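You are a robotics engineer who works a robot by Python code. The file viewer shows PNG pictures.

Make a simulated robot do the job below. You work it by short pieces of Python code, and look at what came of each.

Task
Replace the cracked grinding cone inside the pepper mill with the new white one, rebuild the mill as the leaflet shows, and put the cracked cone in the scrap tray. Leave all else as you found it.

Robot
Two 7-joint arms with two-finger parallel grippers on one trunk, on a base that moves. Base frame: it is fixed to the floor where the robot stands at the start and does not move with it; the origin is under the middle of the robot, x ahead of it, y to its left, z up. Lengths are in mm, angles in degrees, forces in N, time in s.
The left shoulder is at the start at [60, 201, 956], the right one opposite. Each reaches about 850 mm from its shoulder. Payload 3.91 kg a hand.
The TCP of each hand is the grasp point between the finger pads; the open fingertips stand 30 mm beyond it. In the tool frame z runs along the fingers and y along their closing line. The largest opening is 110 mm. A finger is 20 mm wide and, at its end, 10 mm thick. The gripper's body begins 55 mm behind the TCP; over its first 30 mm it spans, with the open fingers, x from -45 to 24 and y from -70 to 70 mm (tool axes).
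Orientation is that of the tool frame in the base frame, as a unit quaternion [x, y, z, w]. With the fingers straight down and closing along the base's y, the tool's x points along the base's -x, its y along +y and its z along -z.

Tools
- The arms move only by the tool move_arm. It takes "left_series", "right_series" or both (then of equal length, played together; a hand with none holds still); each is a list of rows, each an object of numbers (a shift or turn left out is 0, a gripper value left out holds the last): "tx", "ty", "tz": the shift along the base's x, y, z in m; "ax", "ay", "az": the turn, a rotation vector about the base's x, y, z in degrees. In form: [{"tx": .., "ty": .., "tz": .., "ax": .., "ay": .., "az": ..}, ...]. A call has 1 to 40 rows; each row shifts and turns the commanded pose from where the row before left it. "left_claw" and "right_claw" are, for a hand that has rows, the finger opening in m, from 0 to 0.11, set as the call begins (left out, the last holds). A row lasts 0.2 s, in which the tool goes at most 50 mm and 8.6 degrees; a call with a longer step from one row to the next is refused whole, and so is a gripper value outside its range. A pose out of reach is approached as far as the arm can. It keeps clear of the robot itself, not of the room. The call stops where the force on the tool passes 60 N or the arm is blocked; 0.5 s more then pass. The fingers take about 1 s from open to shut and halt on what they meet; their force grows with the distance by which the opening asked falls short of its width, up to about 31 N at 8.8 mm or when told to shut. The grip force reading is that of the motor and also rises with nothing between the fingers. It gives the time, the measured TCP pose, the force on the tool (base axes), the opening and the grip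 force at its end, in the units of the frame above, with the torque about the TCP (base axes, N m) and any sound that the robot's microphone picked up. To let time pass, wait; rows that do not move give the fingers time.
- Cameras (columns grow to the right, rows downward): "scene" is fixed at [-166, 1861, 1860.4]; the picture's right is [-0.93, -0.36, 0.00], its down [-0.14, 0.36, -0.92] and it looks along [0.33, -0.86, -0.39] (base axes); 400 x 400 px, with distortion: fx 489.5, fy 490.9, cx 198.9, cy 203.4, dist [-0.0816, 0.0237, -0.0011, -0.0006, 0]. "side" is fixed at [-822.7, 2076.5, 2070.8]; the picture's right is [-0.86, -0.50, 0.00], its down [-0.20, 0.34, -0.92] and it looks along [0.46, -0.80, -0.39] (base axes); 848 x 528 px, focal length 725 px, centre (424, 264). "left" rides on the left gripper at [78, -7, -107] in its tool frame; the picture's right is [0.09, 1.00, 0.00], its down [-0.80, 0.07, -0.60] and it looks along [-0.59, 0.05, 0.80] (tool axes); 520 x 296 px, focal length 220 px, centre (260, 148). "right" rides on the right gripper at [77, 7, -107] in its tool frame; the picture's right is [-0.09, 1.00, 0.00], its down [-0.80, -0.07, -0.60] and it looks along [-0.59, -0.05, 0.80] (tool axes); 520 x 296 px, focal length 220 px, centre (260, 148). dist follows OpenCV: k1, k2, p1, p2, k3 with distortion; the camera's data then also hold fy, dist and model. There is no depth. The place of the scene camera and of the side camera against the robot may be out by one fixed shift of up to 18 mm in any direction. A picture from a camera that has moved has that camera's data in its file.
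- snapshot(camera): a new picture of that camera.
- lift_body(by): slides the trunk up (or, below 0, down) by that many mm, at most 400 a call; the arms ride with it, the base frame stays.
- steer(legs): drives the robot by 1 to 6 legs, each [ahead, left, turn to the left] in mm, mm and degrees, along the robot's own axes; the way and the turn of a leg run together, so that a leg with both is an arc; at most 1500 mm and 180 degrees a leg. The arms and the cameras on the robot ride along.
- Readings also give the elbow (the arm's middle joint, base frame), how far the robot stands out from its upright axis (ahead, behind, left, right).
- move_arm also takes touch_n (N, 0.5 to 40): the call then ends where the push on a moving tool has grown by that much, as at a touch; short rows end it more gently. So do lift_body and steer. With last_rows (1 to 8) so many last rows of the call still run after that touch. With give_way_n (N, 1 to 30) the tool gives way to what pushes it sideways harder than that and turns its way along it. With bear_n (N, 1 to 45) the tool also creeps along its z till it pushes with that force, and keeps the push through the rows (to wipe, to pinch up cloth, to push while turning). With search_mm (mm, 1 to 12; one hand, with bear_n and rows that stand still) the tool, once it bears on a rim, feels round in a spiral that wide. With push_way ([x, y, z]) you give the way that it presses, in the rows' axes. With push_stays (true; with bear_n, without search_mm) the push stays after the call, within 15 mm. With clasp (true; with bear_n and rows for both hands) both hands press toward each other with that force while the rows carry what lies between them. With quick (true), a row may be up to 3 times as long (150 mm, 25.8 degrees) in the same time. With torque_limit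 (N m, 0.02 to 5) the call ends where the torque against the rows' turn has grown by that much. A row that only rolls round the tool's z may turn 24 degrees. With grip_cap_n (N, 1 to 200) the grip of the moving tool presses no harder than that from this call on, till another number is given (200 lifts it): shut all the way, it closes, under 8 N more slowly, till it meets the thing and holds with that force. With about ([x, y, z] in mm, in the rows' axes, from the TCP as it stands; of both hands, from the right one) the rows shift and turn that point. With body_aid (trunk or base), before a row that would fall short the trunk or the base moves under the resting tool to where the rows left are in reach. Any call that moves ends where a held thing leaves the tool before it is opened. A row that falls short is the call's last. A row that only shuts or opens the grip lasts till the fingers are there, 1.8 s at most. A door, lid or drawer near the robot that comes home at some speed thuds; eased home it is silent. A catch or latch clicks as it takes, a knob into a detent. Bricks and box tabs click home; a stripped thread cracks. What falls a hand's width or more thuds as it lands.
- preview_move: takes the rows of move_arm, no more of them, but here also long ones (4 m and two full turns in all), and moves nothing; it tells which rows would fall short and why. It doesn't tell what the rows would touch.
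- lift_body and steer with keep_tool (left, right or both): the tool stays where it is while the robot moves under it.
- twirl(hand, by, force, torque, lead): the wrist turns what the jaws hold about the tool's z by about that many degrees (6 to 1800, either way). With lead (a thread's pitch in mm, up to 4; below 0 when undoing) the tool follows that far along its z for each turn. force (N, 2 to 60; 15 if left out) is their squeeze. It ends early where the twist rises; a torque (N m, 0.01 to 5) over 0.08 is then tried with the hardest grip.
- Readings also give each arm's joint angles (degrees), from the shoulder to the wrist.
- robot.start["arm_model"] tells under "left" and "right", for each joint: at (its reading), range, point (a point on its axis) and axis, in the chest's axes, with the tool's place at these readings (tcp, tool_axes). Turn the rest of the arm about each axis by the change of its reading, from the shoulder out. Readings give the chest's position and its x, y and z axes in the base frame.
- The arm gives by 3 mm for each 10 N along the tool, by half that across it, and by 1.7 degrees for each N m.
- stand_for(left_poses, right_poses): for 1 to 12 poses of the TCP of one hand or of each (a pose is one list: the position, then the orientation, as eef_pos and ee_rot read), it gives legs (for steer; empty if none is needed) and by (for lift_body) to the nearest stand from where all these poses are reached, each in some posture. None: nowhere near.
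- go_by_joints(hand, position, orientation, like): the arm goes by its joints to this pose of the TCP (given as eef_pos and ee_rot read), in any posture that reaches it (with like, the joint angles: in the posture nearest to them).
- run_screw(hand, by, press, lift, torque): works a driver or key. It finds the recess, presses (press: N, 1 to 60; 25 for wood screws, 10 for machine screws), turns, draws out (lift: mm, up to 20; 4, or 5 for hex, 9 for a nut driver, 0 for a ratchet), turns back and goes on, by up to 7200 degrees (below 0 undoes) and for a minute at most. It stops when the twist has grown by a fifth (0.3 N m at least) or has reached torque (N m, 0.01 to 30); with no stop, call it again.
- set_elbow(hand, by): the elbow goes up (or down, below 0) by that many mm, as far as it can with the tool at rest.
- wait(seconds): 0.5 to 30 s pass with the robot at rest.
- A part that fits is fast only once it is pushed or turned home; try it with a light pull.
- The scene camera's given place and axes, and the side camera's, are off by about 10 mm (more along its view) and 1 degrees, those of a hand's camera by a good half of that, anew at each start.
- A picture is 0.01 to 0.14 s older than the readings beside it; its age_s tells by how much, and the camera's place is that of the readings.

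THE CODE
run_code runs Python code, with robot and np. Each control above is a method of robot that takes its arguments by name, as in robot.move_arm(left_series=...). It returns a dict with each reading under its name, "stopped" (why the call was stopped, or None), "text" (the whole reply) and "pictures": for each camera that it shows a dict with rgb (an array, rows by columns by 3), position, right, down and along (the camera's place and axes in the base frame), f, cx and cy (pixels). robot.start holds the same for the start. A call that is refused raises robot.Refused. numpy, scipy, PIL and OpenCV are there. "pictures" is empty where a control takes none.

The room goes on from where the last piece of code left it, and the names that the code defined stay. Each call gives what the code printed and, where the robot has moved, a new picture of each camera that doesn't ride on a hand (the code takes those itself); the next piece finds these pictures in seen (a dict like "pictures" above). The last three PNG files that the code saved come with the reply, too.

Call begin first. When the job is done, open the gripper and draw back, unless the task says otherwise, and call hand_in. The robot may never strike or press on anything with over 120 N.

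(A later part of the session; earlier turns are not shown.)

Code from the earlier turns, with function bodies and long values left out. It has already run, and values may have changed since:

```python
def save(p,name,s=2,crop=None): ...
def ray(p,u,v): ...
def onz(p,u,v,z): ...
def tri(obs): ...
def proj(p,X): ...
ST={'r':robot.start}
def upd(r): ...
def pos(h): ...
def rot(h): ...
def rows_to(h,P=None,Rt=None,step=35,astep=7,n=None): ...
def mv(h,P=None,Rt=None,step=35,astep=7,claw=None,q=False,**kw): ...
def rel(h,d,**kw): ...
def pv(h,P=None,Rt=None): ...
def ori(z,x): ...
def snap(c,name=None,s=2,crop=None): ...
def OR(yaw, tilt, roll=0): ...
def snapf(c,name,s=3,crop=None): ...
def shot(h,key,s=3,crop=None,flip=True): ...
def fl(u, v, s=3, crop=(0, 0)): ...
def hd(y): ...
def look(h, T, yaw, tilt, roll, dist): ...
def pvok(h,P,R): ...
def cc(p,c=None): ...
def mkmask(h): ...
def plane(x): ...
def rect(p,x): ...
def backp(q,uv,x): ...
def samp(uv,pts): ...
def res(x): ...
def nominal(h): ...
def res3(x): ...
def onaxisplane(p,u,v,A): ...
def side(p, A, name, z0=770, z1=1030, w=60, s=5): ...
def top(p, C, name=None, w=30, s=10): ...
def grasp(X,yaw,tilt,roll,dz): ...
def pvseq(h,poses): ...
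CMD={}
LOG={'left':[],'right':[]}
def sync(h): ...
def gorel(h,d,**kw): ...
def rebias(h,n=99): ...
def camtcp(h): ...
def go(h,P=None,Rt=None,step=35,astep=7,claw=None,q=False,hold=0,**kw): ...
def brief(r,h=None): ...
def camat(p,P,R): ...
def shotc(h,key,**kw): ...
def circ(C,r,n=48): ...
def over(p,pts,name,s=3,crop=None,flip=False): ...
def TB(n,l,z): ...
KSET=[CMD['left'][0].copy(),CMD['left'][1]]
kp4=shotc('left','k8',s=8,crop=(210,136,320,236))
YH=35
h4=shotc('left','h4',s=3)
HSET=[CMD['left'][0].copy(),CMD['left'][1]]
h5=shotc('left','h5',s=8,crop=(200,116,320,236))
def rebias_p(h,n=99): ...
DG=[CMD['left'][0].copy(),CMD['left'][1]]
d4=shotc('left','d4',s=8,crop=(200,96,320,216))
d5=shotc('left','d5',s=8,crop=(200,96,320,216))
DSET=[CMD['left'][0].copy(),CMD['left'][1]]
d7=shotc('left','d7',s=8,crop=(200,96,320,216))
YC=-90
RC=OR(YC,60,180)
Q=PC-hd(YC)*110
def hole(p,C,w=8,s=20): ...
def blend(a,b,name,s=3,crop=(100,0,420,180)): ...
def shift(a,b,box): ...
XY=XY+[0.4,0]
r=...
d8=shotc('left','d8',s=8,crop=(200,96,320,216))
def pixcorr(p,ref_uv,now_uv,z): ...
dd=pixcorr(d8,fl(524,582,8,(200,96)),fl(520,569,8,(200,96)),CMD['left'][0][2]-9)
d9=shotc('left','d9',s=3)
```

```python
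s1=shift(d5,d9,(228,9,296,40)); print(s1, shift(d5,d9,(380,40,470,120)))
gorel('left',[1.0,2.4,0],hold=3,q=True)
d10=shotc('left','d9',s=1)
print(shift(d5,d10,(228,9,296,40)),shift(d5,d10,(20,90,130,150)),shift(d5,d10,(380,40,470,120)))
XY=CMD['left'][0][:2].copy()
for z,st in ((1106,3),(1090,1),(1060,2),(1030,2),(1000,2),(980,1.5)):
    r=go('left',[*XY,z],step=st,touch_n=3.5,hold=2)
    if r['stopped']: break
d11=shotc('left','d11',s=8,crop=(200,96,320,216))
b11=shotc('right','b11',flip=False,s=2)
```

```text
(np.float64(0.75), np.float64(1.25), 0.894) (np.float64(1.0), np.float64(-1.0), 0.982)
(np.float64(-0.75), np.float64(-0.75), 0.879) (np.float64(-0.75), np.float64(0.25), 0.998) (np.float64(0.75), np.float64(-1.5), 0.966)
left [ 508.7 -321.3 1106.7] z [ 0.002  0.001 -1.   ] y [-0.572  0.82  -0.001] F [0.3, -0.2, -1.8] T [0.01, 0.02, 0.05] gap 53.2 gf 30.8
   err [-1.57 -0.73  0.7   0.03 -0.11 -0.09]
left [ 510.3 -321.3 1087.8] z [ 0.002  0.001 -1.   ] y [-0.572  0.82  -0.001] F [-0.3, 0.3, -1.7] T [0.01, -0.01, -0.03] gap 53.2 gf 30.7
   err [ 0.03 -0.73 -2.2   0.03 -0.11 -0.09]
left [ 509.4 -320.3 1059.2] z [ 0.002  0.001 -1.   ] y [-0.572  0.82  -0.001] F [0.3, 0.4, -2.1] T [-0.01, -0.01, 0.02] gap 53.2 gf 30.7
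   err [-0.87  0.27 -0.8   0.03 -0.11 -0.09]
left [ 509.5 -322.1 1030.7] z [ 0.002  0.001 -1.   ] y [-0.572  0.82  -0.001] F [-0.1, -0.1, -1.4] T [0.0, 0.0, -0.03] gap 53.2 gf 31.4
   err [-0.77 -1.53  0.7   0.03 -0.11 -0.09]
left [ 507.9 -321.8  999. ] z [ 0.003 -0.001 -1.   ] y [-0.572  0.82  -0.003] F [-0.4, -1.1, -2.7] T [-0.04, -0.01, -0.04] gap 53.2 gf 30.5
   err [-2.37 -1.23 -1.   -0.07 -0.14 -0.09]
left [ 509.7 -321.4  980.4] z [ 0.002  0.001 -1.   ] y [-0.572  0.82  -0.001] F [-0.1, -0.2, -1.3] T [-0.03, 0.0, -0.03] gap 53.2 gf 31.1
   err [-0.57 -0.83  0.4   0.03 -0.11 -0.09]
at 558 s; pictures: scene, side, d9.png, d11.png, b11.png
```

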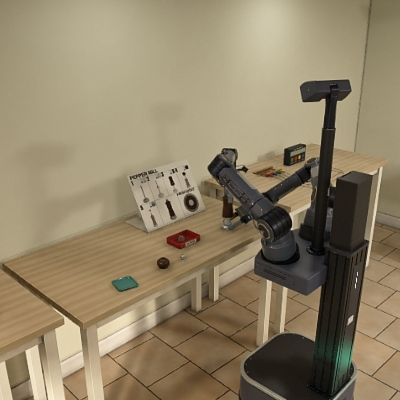

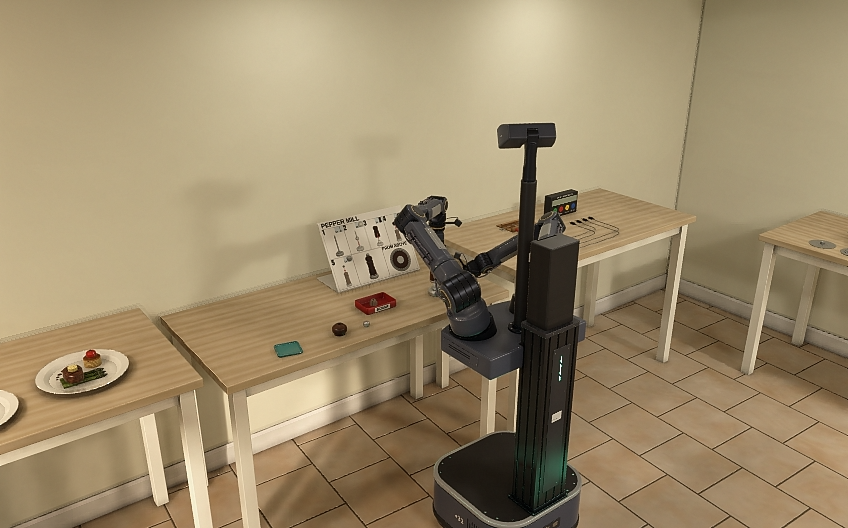

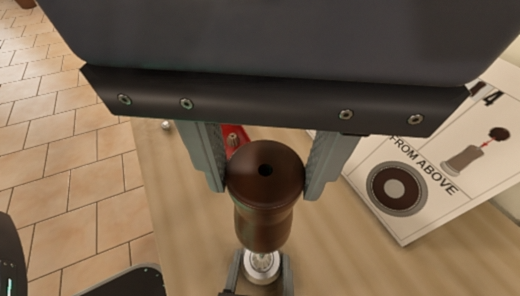

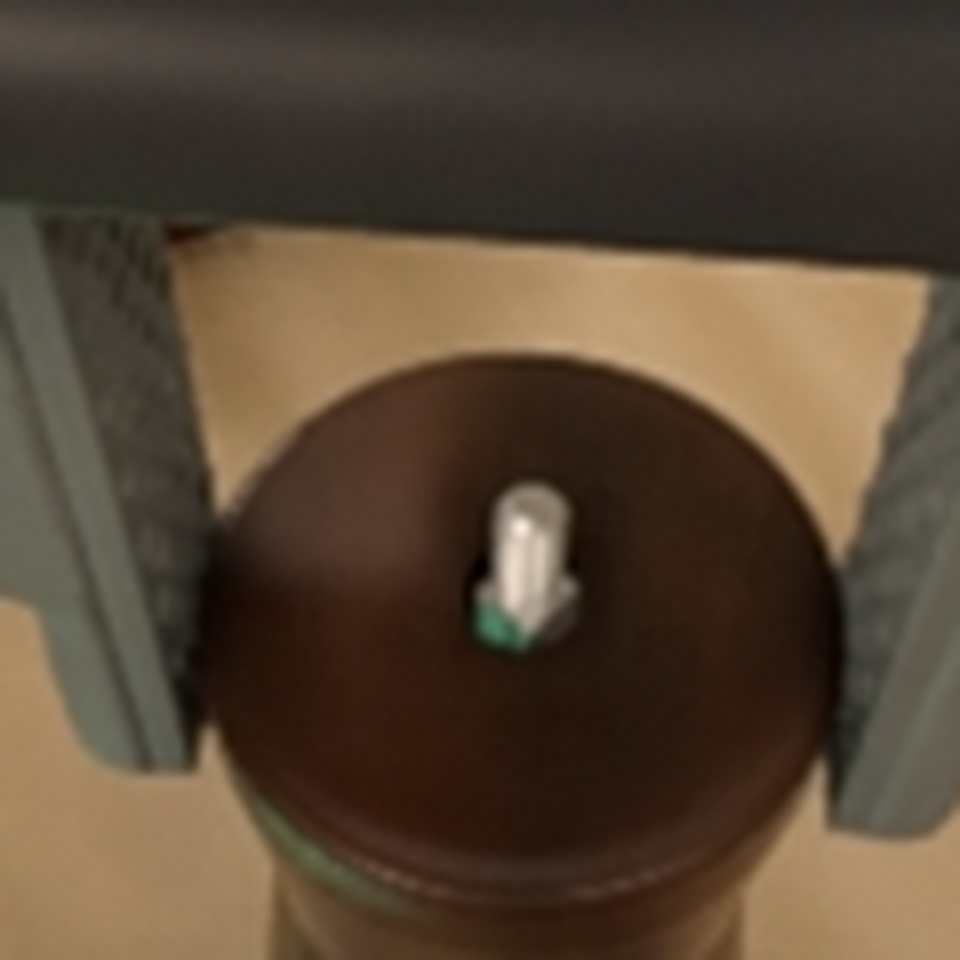

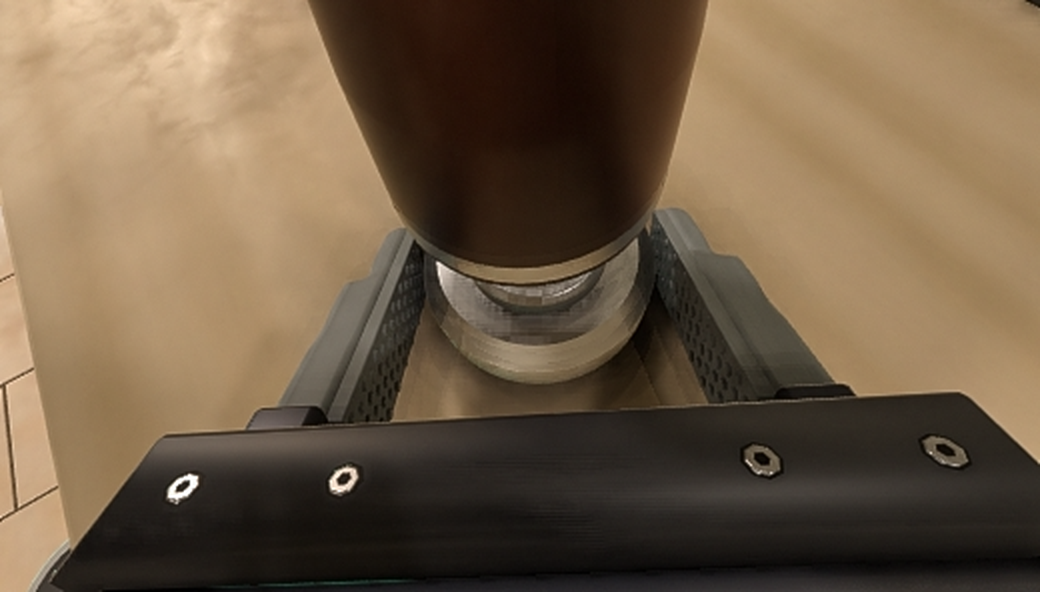

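```python
r=go('left',[*XY,956],step=2,touch_n=3.5,hold=2)
if not r['stopped']: r=go('left',[*XY,936],step=0.8,touch_n=4)
d12=shotc('left','d12',s=8,crop=(200,96,320,216))
b12=shotc('right','b12',flip=False,s=5,crop=(170,70,370,210))
print(shift(d4,d12,(240,140,280,170)))
```

```text
left [ 509.7 -320.8  956.6] z [ 0.004  0.001 -1.   ] y [-0.572  0.82  -0.001] F [0.5, 0.1, -1.2] T [-0.02, -0.02, -0.01] gap 53.2 gf 30.8
   err [-0.57 -0.23  0.6   0.07 -0.22 -0.09]
left [ 508.8 -321.4  943. ] z [ 0.006  0.002 -1.   ] y [-0.572  0.82  -0.002] F [0.3, -1.0, -1.8] T [0.0, 0.0, 0.0] gap 53.2 gf 30.8
  > stopped in row 19 (left hand): the force on the tool changed by as much as was asked; the commanded pose now lies on the row's line, as far along as the tool got
(np.float64(-0.25), np.float64(-1.0), 0.965)
at 565 s; pictures: scene, side, d12.png, b12.png
```

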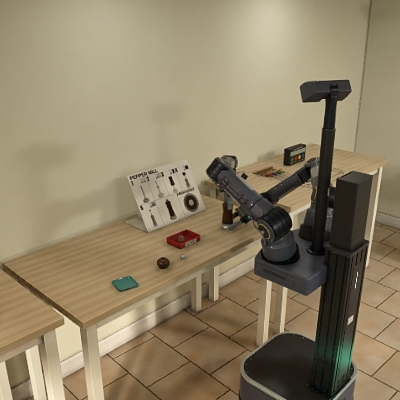

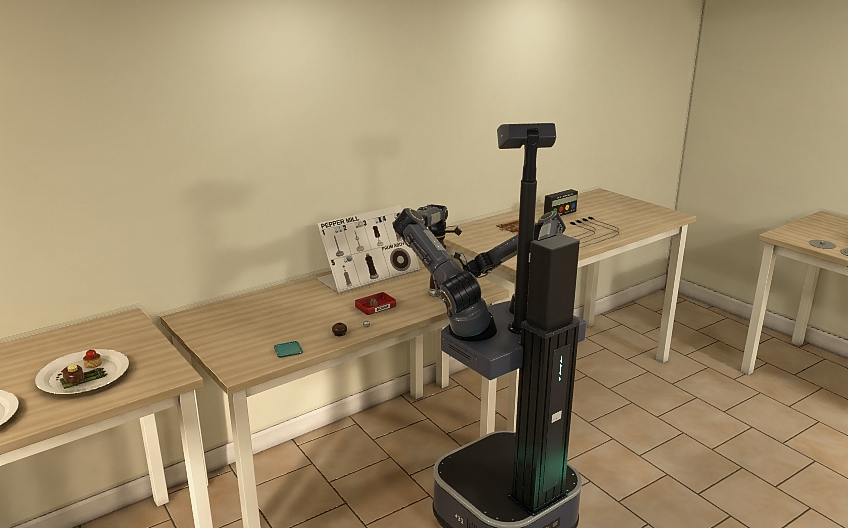

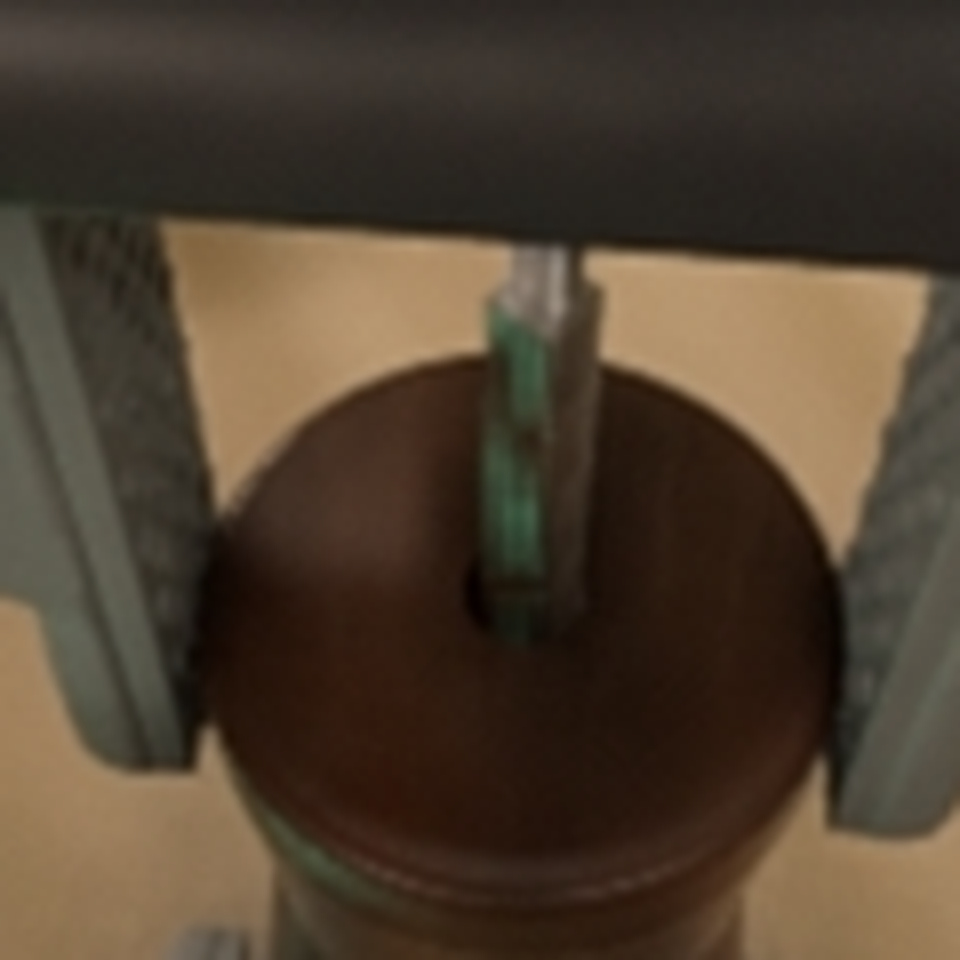

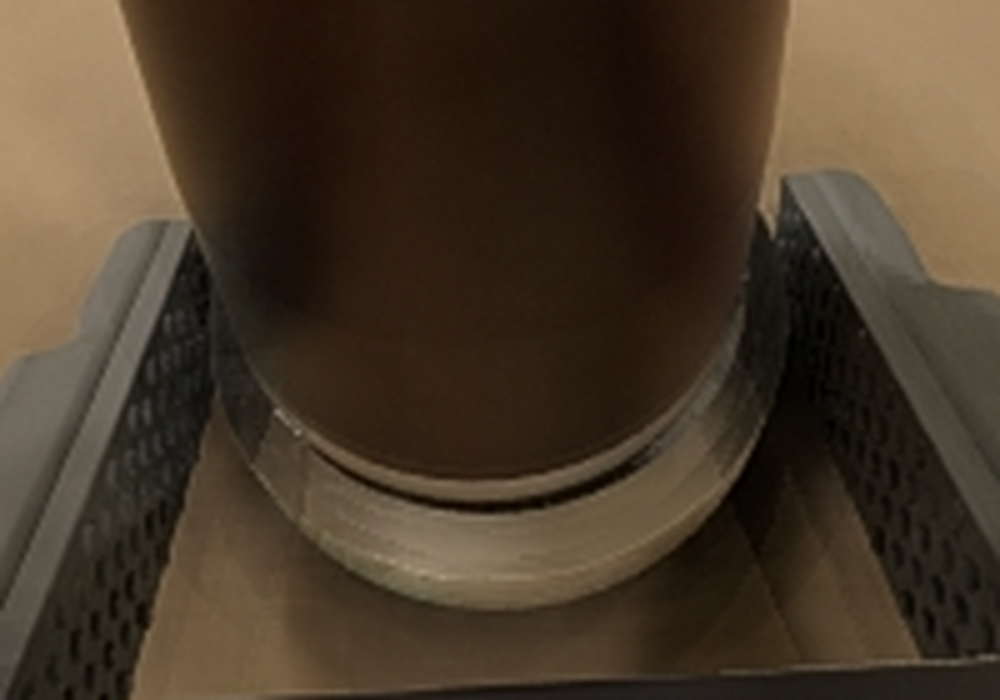

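```python
go('left',claw=85,hold=5,q=True)
d13=shotc('left','d13',s=8,crop=(200,96,320,216))
gorel('left',[0,0,50],step=10,q=True)
gorel('left',[0,0,60],step=30,q=True)
go('left',HSET[0]+[0,0,215],q=True)
LOG['left']=LOG['left'][-1:]
for z in (160,120,90,65,45): go('left',HSET[0]+[0,0,z],q=True)
print(np.round(LOG['left'],2),ST['r']['left_joint angles'],ST['r']['left_elbow']); rebias_p('left')
go('left',HSET[0],step=8,hold=2)
h7=shotc('left','h7',s=8,crop=(200,116,320,236))
s1=shift(h5,h7,(232,112,280,155));print(s1)
```

```text
[[-1.34 -0.97 -0.3   0.03 -0.11 -0.09]
 [-0.84 -0.87  0.1   0.03 -0.11 -0.09]
 [-1.54 -0.47 -0.1  -0.04 -0.25 -0.09]
 [-1.14 -0.37  0.6  -0.04 -0.25 -0.09]
 [-1.84  0.03  0.2  -0.18 -0.18 -0.09]
 [-2.04  1.53  1.7  -0.07 -0.14 -0.09]] [55.3, 40.7, 42.7, 88.4, -52.5, 62.4, 62.2] [391.7, 296.9, 1233.8]
bias [-1.46 -0.19  0.37 -0.05 -0.17 -0.09] sd [0.41 0.84 0.66 0.07 0.06 0.  ] 6
left [641.4 168.  838.3] z [ 0.003 -0.001 -1.   ] y [-0.572  0.82  -0.003] F [0.5, -0.4, 0.3] T [0.02, -0.05, -0.02] gap 85.3 gf 0.1
   err [-0.74 -0.97  0.9  -0.07 -0.14 -0.09]
(np.float64(0.5), np.float64(3.0), 0.988)
at 579 s; pictures: scene, side, d13.png, h7.png
```

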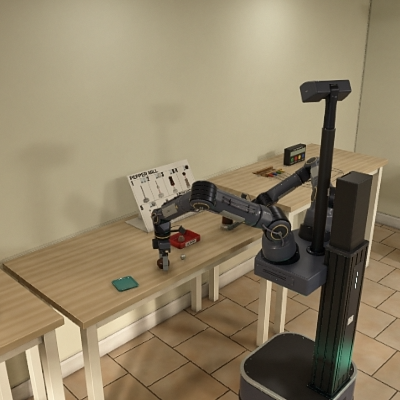

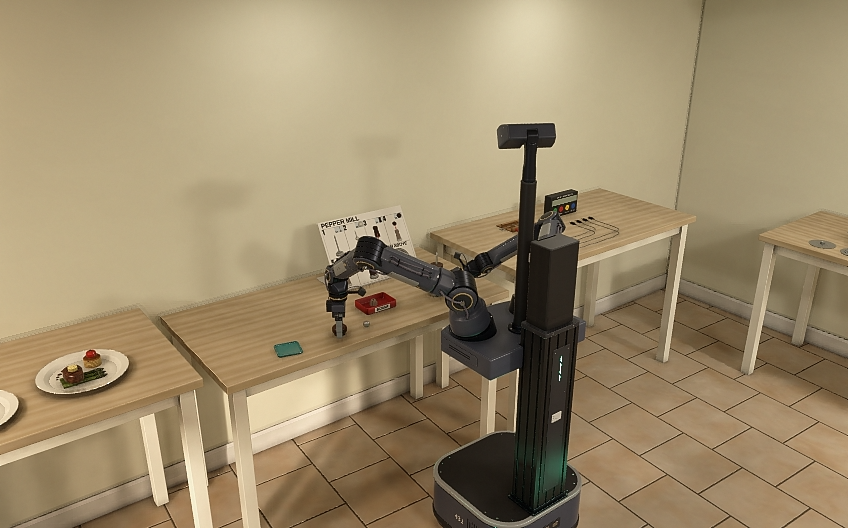

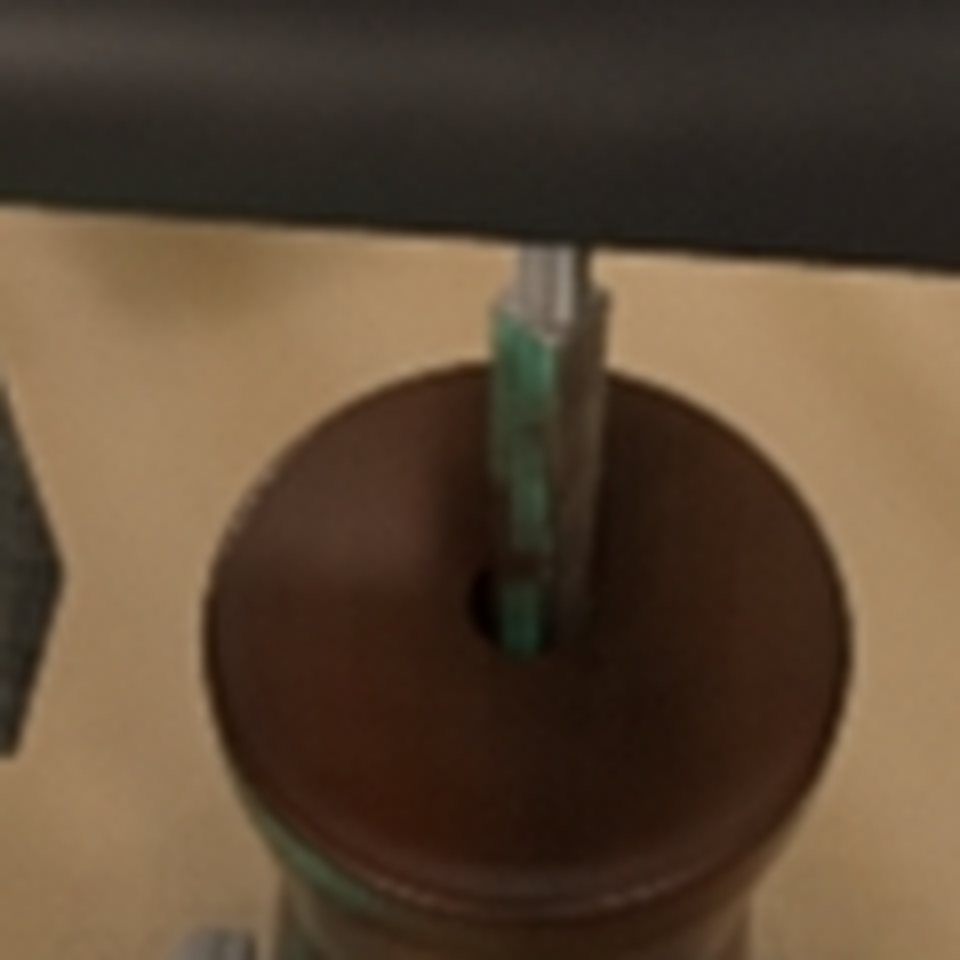

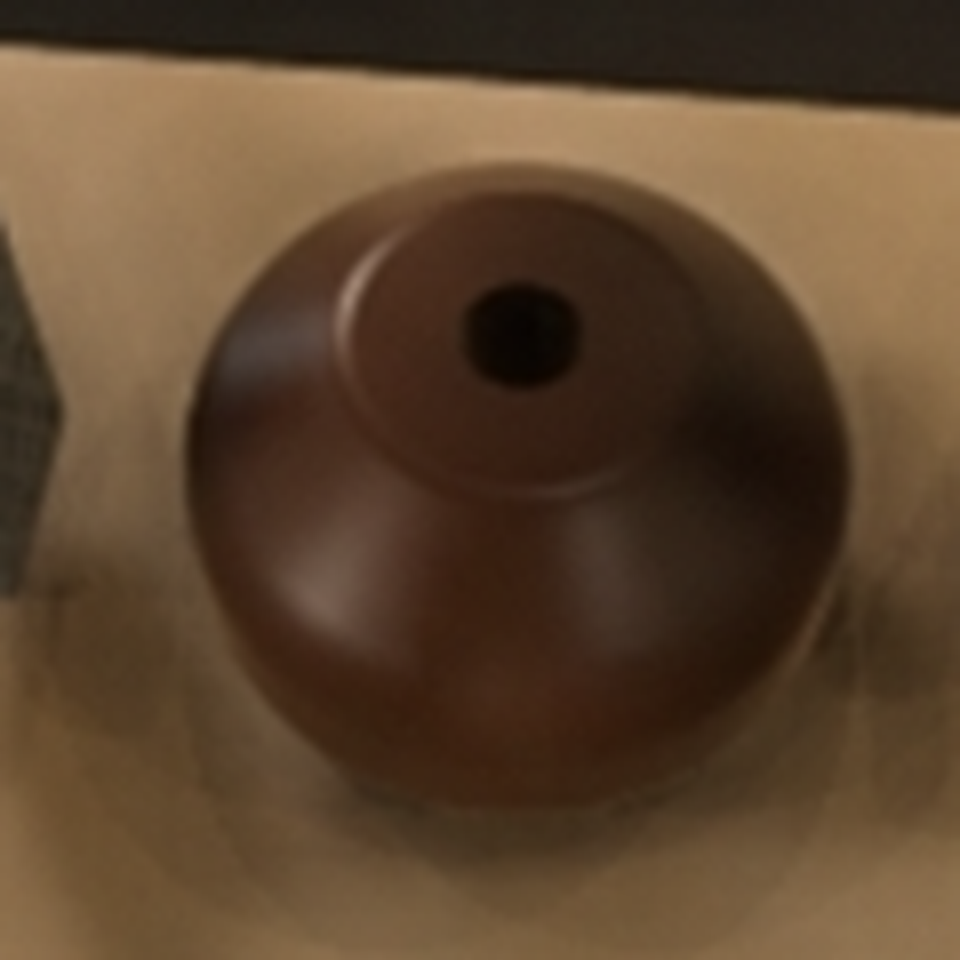

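```python
dd=pixcorr(h7,fl(524,361,8,(200,116)),fl(522,334,8,(200,116)),CMD['left'][0][2]+1);print(dd)
gorel('left',dd*0.85,hold=2,q=True)
go('left',claw=0,hold=7,grip_cap_n=25)
gorel('left',[0,0,20],step=5,q=True)
go('left',HSET[0]+[0,0,215],q=True)
LOG['left']=[]
go('left',[509.3,-321.8,1052],step=25,q=True)
go('left',[509.3,-321.8,1036],step=5,hold=3)
h8=shotc('left','h8',s=3)
blend(h4,h8,'cmp.png',6,(170,0,350,170))
print('head',shift(h4,h8,(232,112,280,155)),'body',shift(h4,h8,(228,38,286,72)),'leaflet',shift(h4,h8,(20,90,130,150)),'floor',shift(h4,h8,(400,60,470,140)))
```

```text
[1.83358688 1.7145754  0.        ]
left [643.1 169.6 838.5] z [ 0.006  0.002 -1.   ] y [-0.571  0.821 -0.002] F [0.1, 0.0, 0.0] T [-0.01, 0.02, 0.03] gap 53.8 gf 23.4
   err [-0.6  -0.83  1.1   0.1  -0.33 -0.2 ]
left [ 509.8 -322.3 1037.3] z [ 0.001 -0.002 -1.   ] y [-0.572  0.82  -0.002] F [-0.2, 0.5, -0.3] T [-0.04, 0.01, -0.03] gap 53.8 gf 23.3
   err [ 0.5  -0.5   1.3  -0.11 -0.03 -0.09]
head (np.float64(0.0), np.float64(0.75), 0.994) body (np.float64(2.75), np.float64(2.0), 0.901) leaflet (np.float64(3.75), np.float64(0.0), 0.978) floor (np.float64(1.75), np.float64(1.75), 0.956)
at 592 s; pictures: scene, side, h8.png, cmp.png
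```

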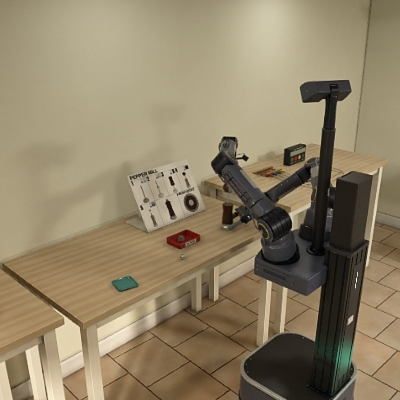

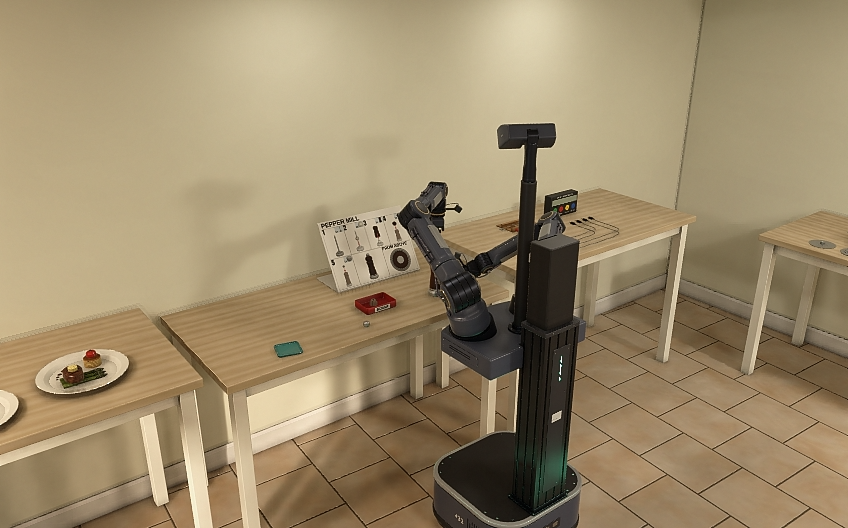

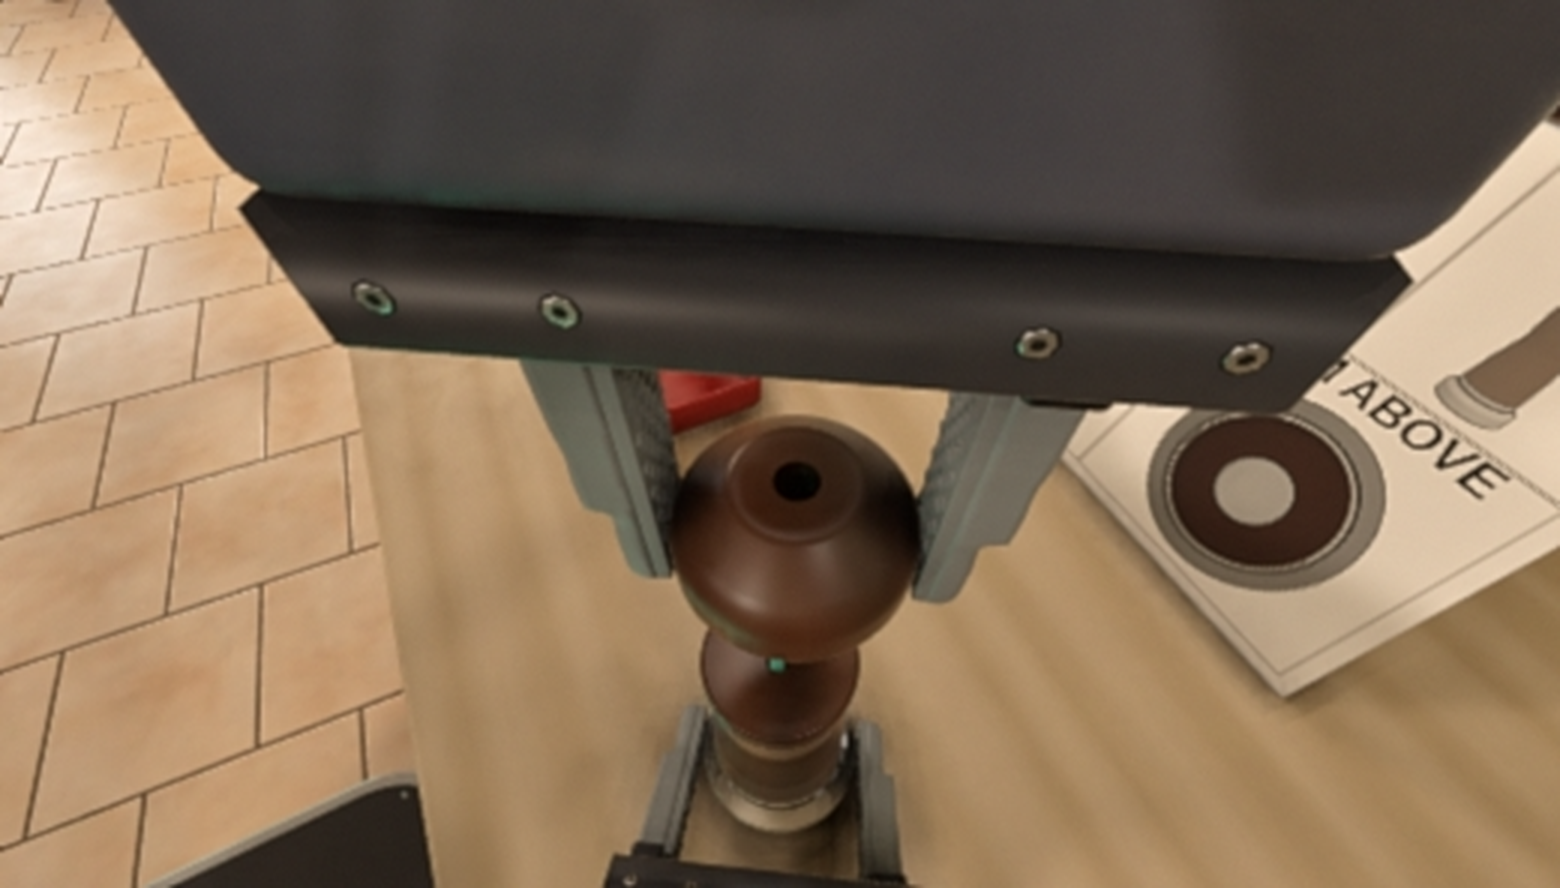

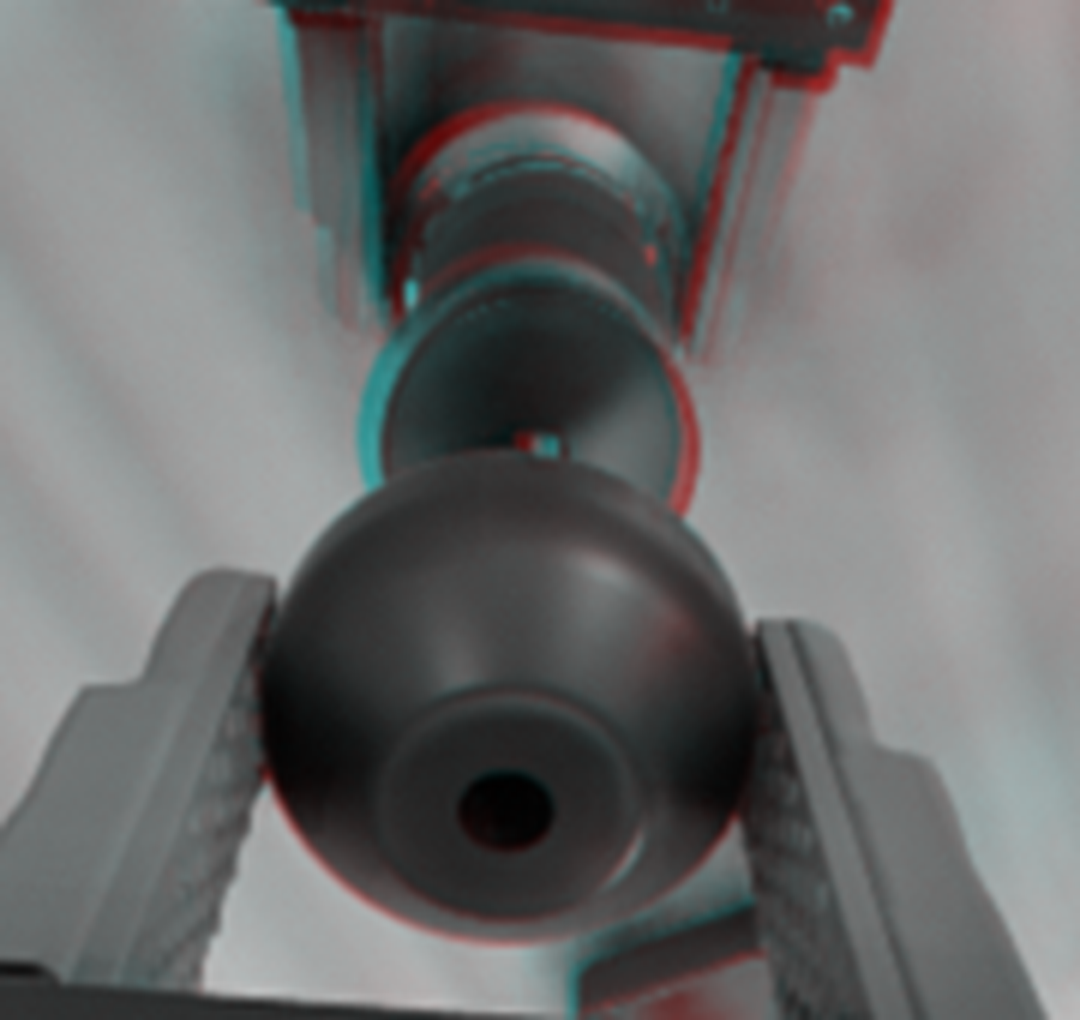

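```python
gorel('left',hd(125)*2.9+hd(35)*1.1,hold=3,q=True)
h9=shotc('left','h9',s=1)
blend(h4,h9,'cmp.png',6,(170,0,350,170))
print('body',shift(h4,h9,(228,38,286,72)),'leaflet',shift(h4,h9,(20,90,130,150)),'floor',shift(h4,h9,(400,60,470,140)))
XY=CMD['left'][0][:2].copy()
for z,st in ((1023,3),(1000,0.8),(980,1.5)):
    r=go('left',[*XY,z],step=st,touch_n=3,hold=2)
    if r['stopped']: break
h10=shotc('left','h10',s=8,crop=(200,116,320,236))
```

```text
body (np.float64(0.0), np.float64(1.25), 0.968) leaflet (np.float64(1.0), np.float64(-0.75), 0.983) floor (np.float64(1.25), np.float64(1.5), 0.952)
left [ 509.4 -321.1 1024. ] z [ 0.001 -0.002 -1.   ] y [-0.572  0.82  -0.002] F [1.1, 0.8, 0.2] T [0.01, 0.02, -0.01] gap 53.8 gf 23.8
   err [ 0.86 -2.31  1.   -0.11 -0.03 -0.09]
left [ 508.8 -319.8 1001.1] z [ 0.003 -0.003 -1.   ] y [-0.572  0.82  -0.004] F [1.0, -1.3, 0.3] T [-0.06, -0.05, 0.02] gap 53.8 gf 24.0
   err [ 0.26 -1.01  1.1  -0.18 -0.18 -0.09]
left [ 509.1 -319.7  981.7] z [ 0.003 -0.003 -1.   ] y [-0.572  0.82  -0.004] F [1.8, -2.5, 1.3] T [-0.02, -0.03, 0.0] gap 53.8 gf 23.8
   err [ 0.56 -0.91  1.7  -0.18 -0.18 -0.09]
at 604 s; pictures: scene, side, h9.png, cmp.png, h10.png
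```

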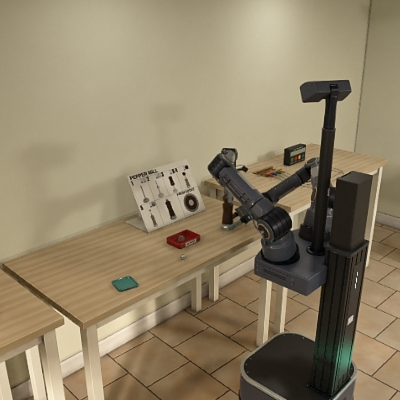

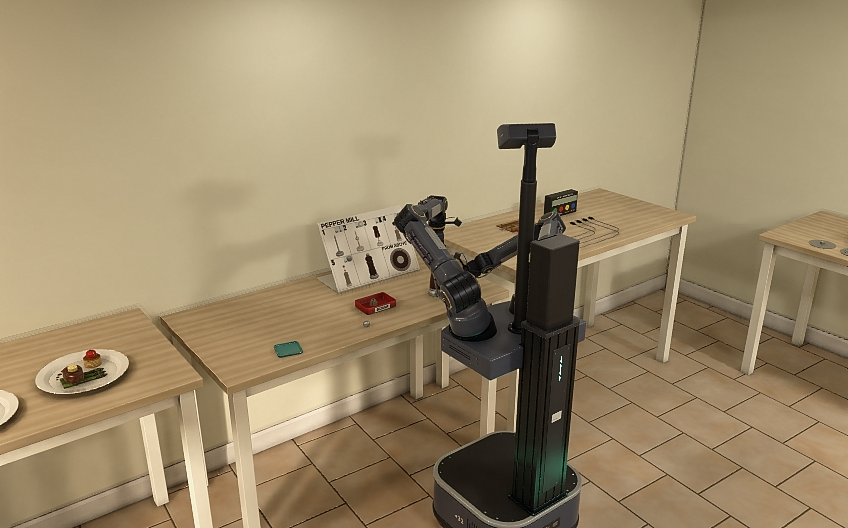

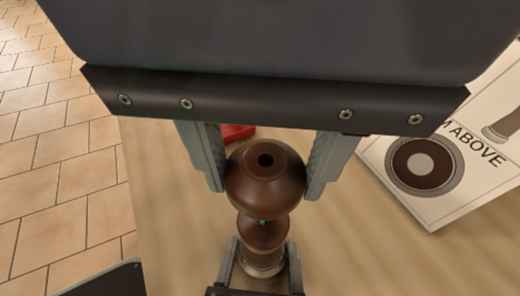

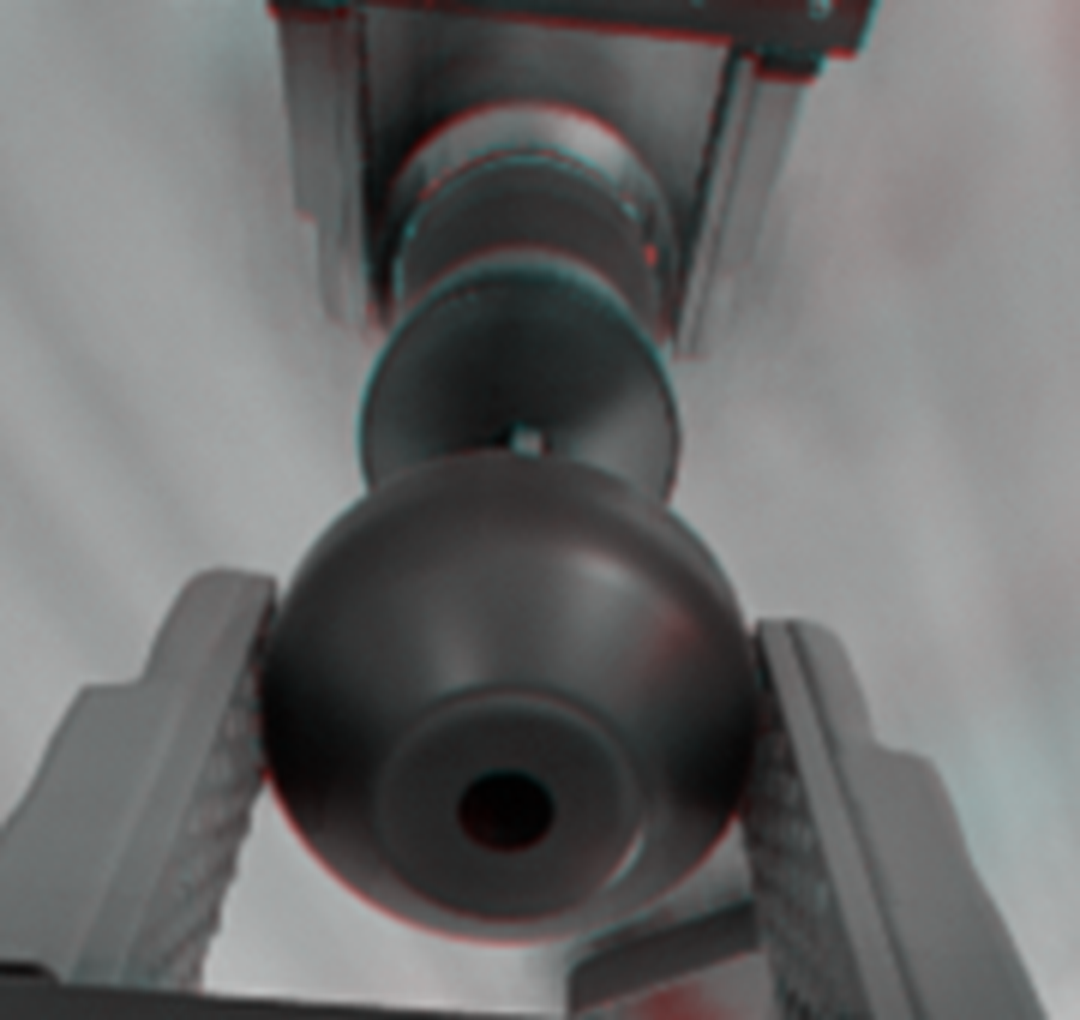

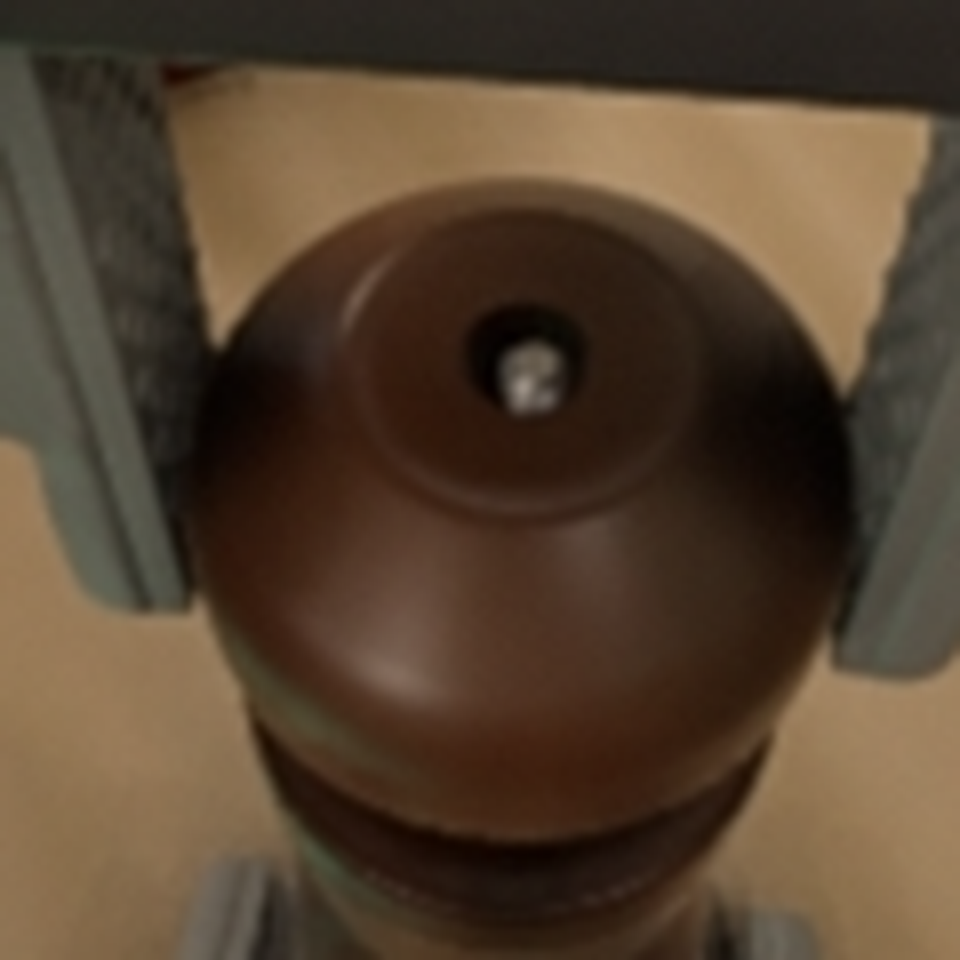

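```python
XY=XY+[0.6,-0.9]
go('left',[*XY,980],hold=3)
r=go('left',[*XY,963],step=0.8,touch_n=4)
h11=shotc('left','h11',s=8,crop=(200,116,320,236))
```

```text
left [ 508.7 -321.3  980.5] z [ 0.001 -0.002 -1.   ] y [-0.572  0.82  -0.002] F [-0.4, 0.7, -0.6] T [0.0, 0.0, -0.03] gap 53.8 gf 23.2
   err [-0.44 -1.61  0.5  -0.11 -0.03 -0.09]
left [ 509.4 -321.4  970.6] z [ 0.001 -0.002 -1.   ] y [-0.572  0.82  -0.002] F [-0.1, -0.8, 0.6] T [0.0, 0.01, -0.02] gap 53.8 gf 22.8
  > stopped in row 17 (left hand): the force on the tool changed by as much as was asked; the commanded pose now lies on the row's line, as far along as the tool got
at 609 s; pictures: scene, side, h11.png
```

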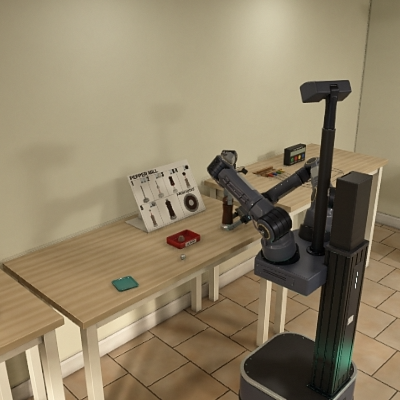

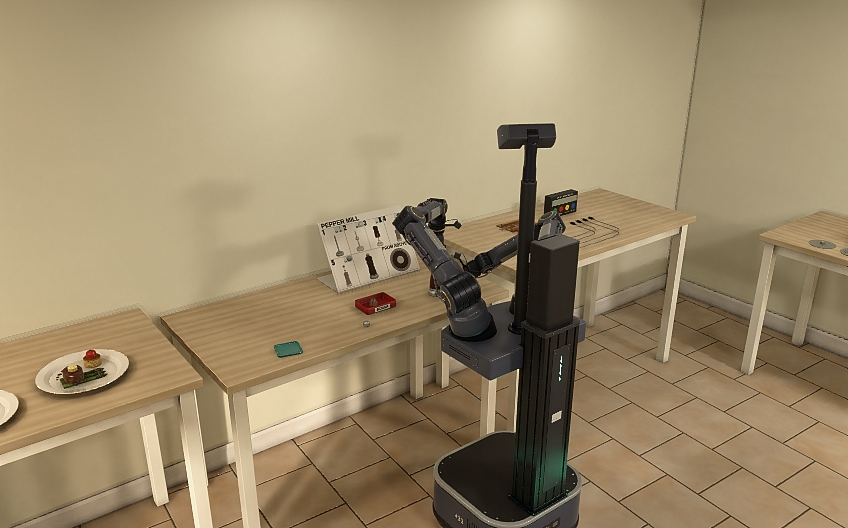

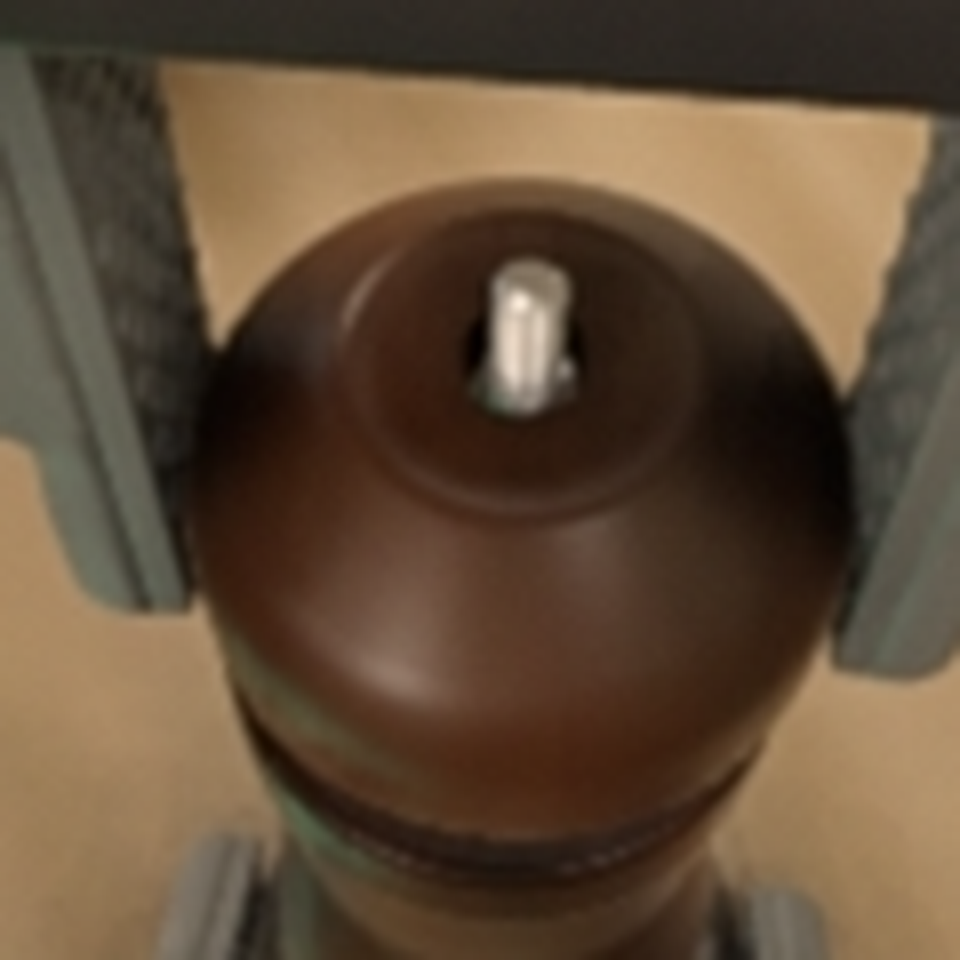

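```python
go('left',claw=85,hold=5,q=True)
h12=shotc('left','h12',s=8,crop=(200,116,320,236))
AX=CMD['left'][0][:2].copy()
go('left',[*AX,1028],step=10,hold=3,q=True)
g1=shotc('left','g1',s=1)
go('left',[*AX,1060],step=10,hold=3,q=True,claw=45)
g2=shotc('left','g2',s=1)
go('left',KSET[0]+[0,0,215],OR(-22,0),q=True)
LOG['left']=LOG['left'][-1:]
for z in (160,120,90,65,35): go('left',KSET[0]+[0,0,z],q=True)
print(np.round(LOG['left'],2))
go('left',KSET[0],step=6,hold=2)
k10=shotc('left','k10',s=8,crop=(210,136,320,236))
blend(kp4,k10,'cmp.png',10,(220,80,290,150))
```

```text
[[ 1.35  0.61  0.5  -0.36 -0.05 -0.15]
 [ 0.65 -1.59 -2.1  -0.22  0.04 -0.01]
 [ 1.25  0.21 -2.1  -0.36 -0.05 -0.01]
 [ 0.95  1.71 -1.6  -0.22  0.04 -0.01]
 [ 0.55  1.01 -2.6  -0.22  0.04 -0.01]
 [ 1.25  0.71 -0.5  -0.25 -0.07 -0.01]]
left [590.7  68.7 836.1] z [-0.001 -0.004 -1.   ] y [ 0.375  0.927 -0.004] F [0.0, -0.2, 0.5] T [0.0, -0.02, -0.01] gap 45.0 gf 0.0
   err [-0.45 -2.29  0.5  -0.22  0.04 -0.01]
at 622 s; pictures: scene, side, g2.png, k10.png, cmp.png
```

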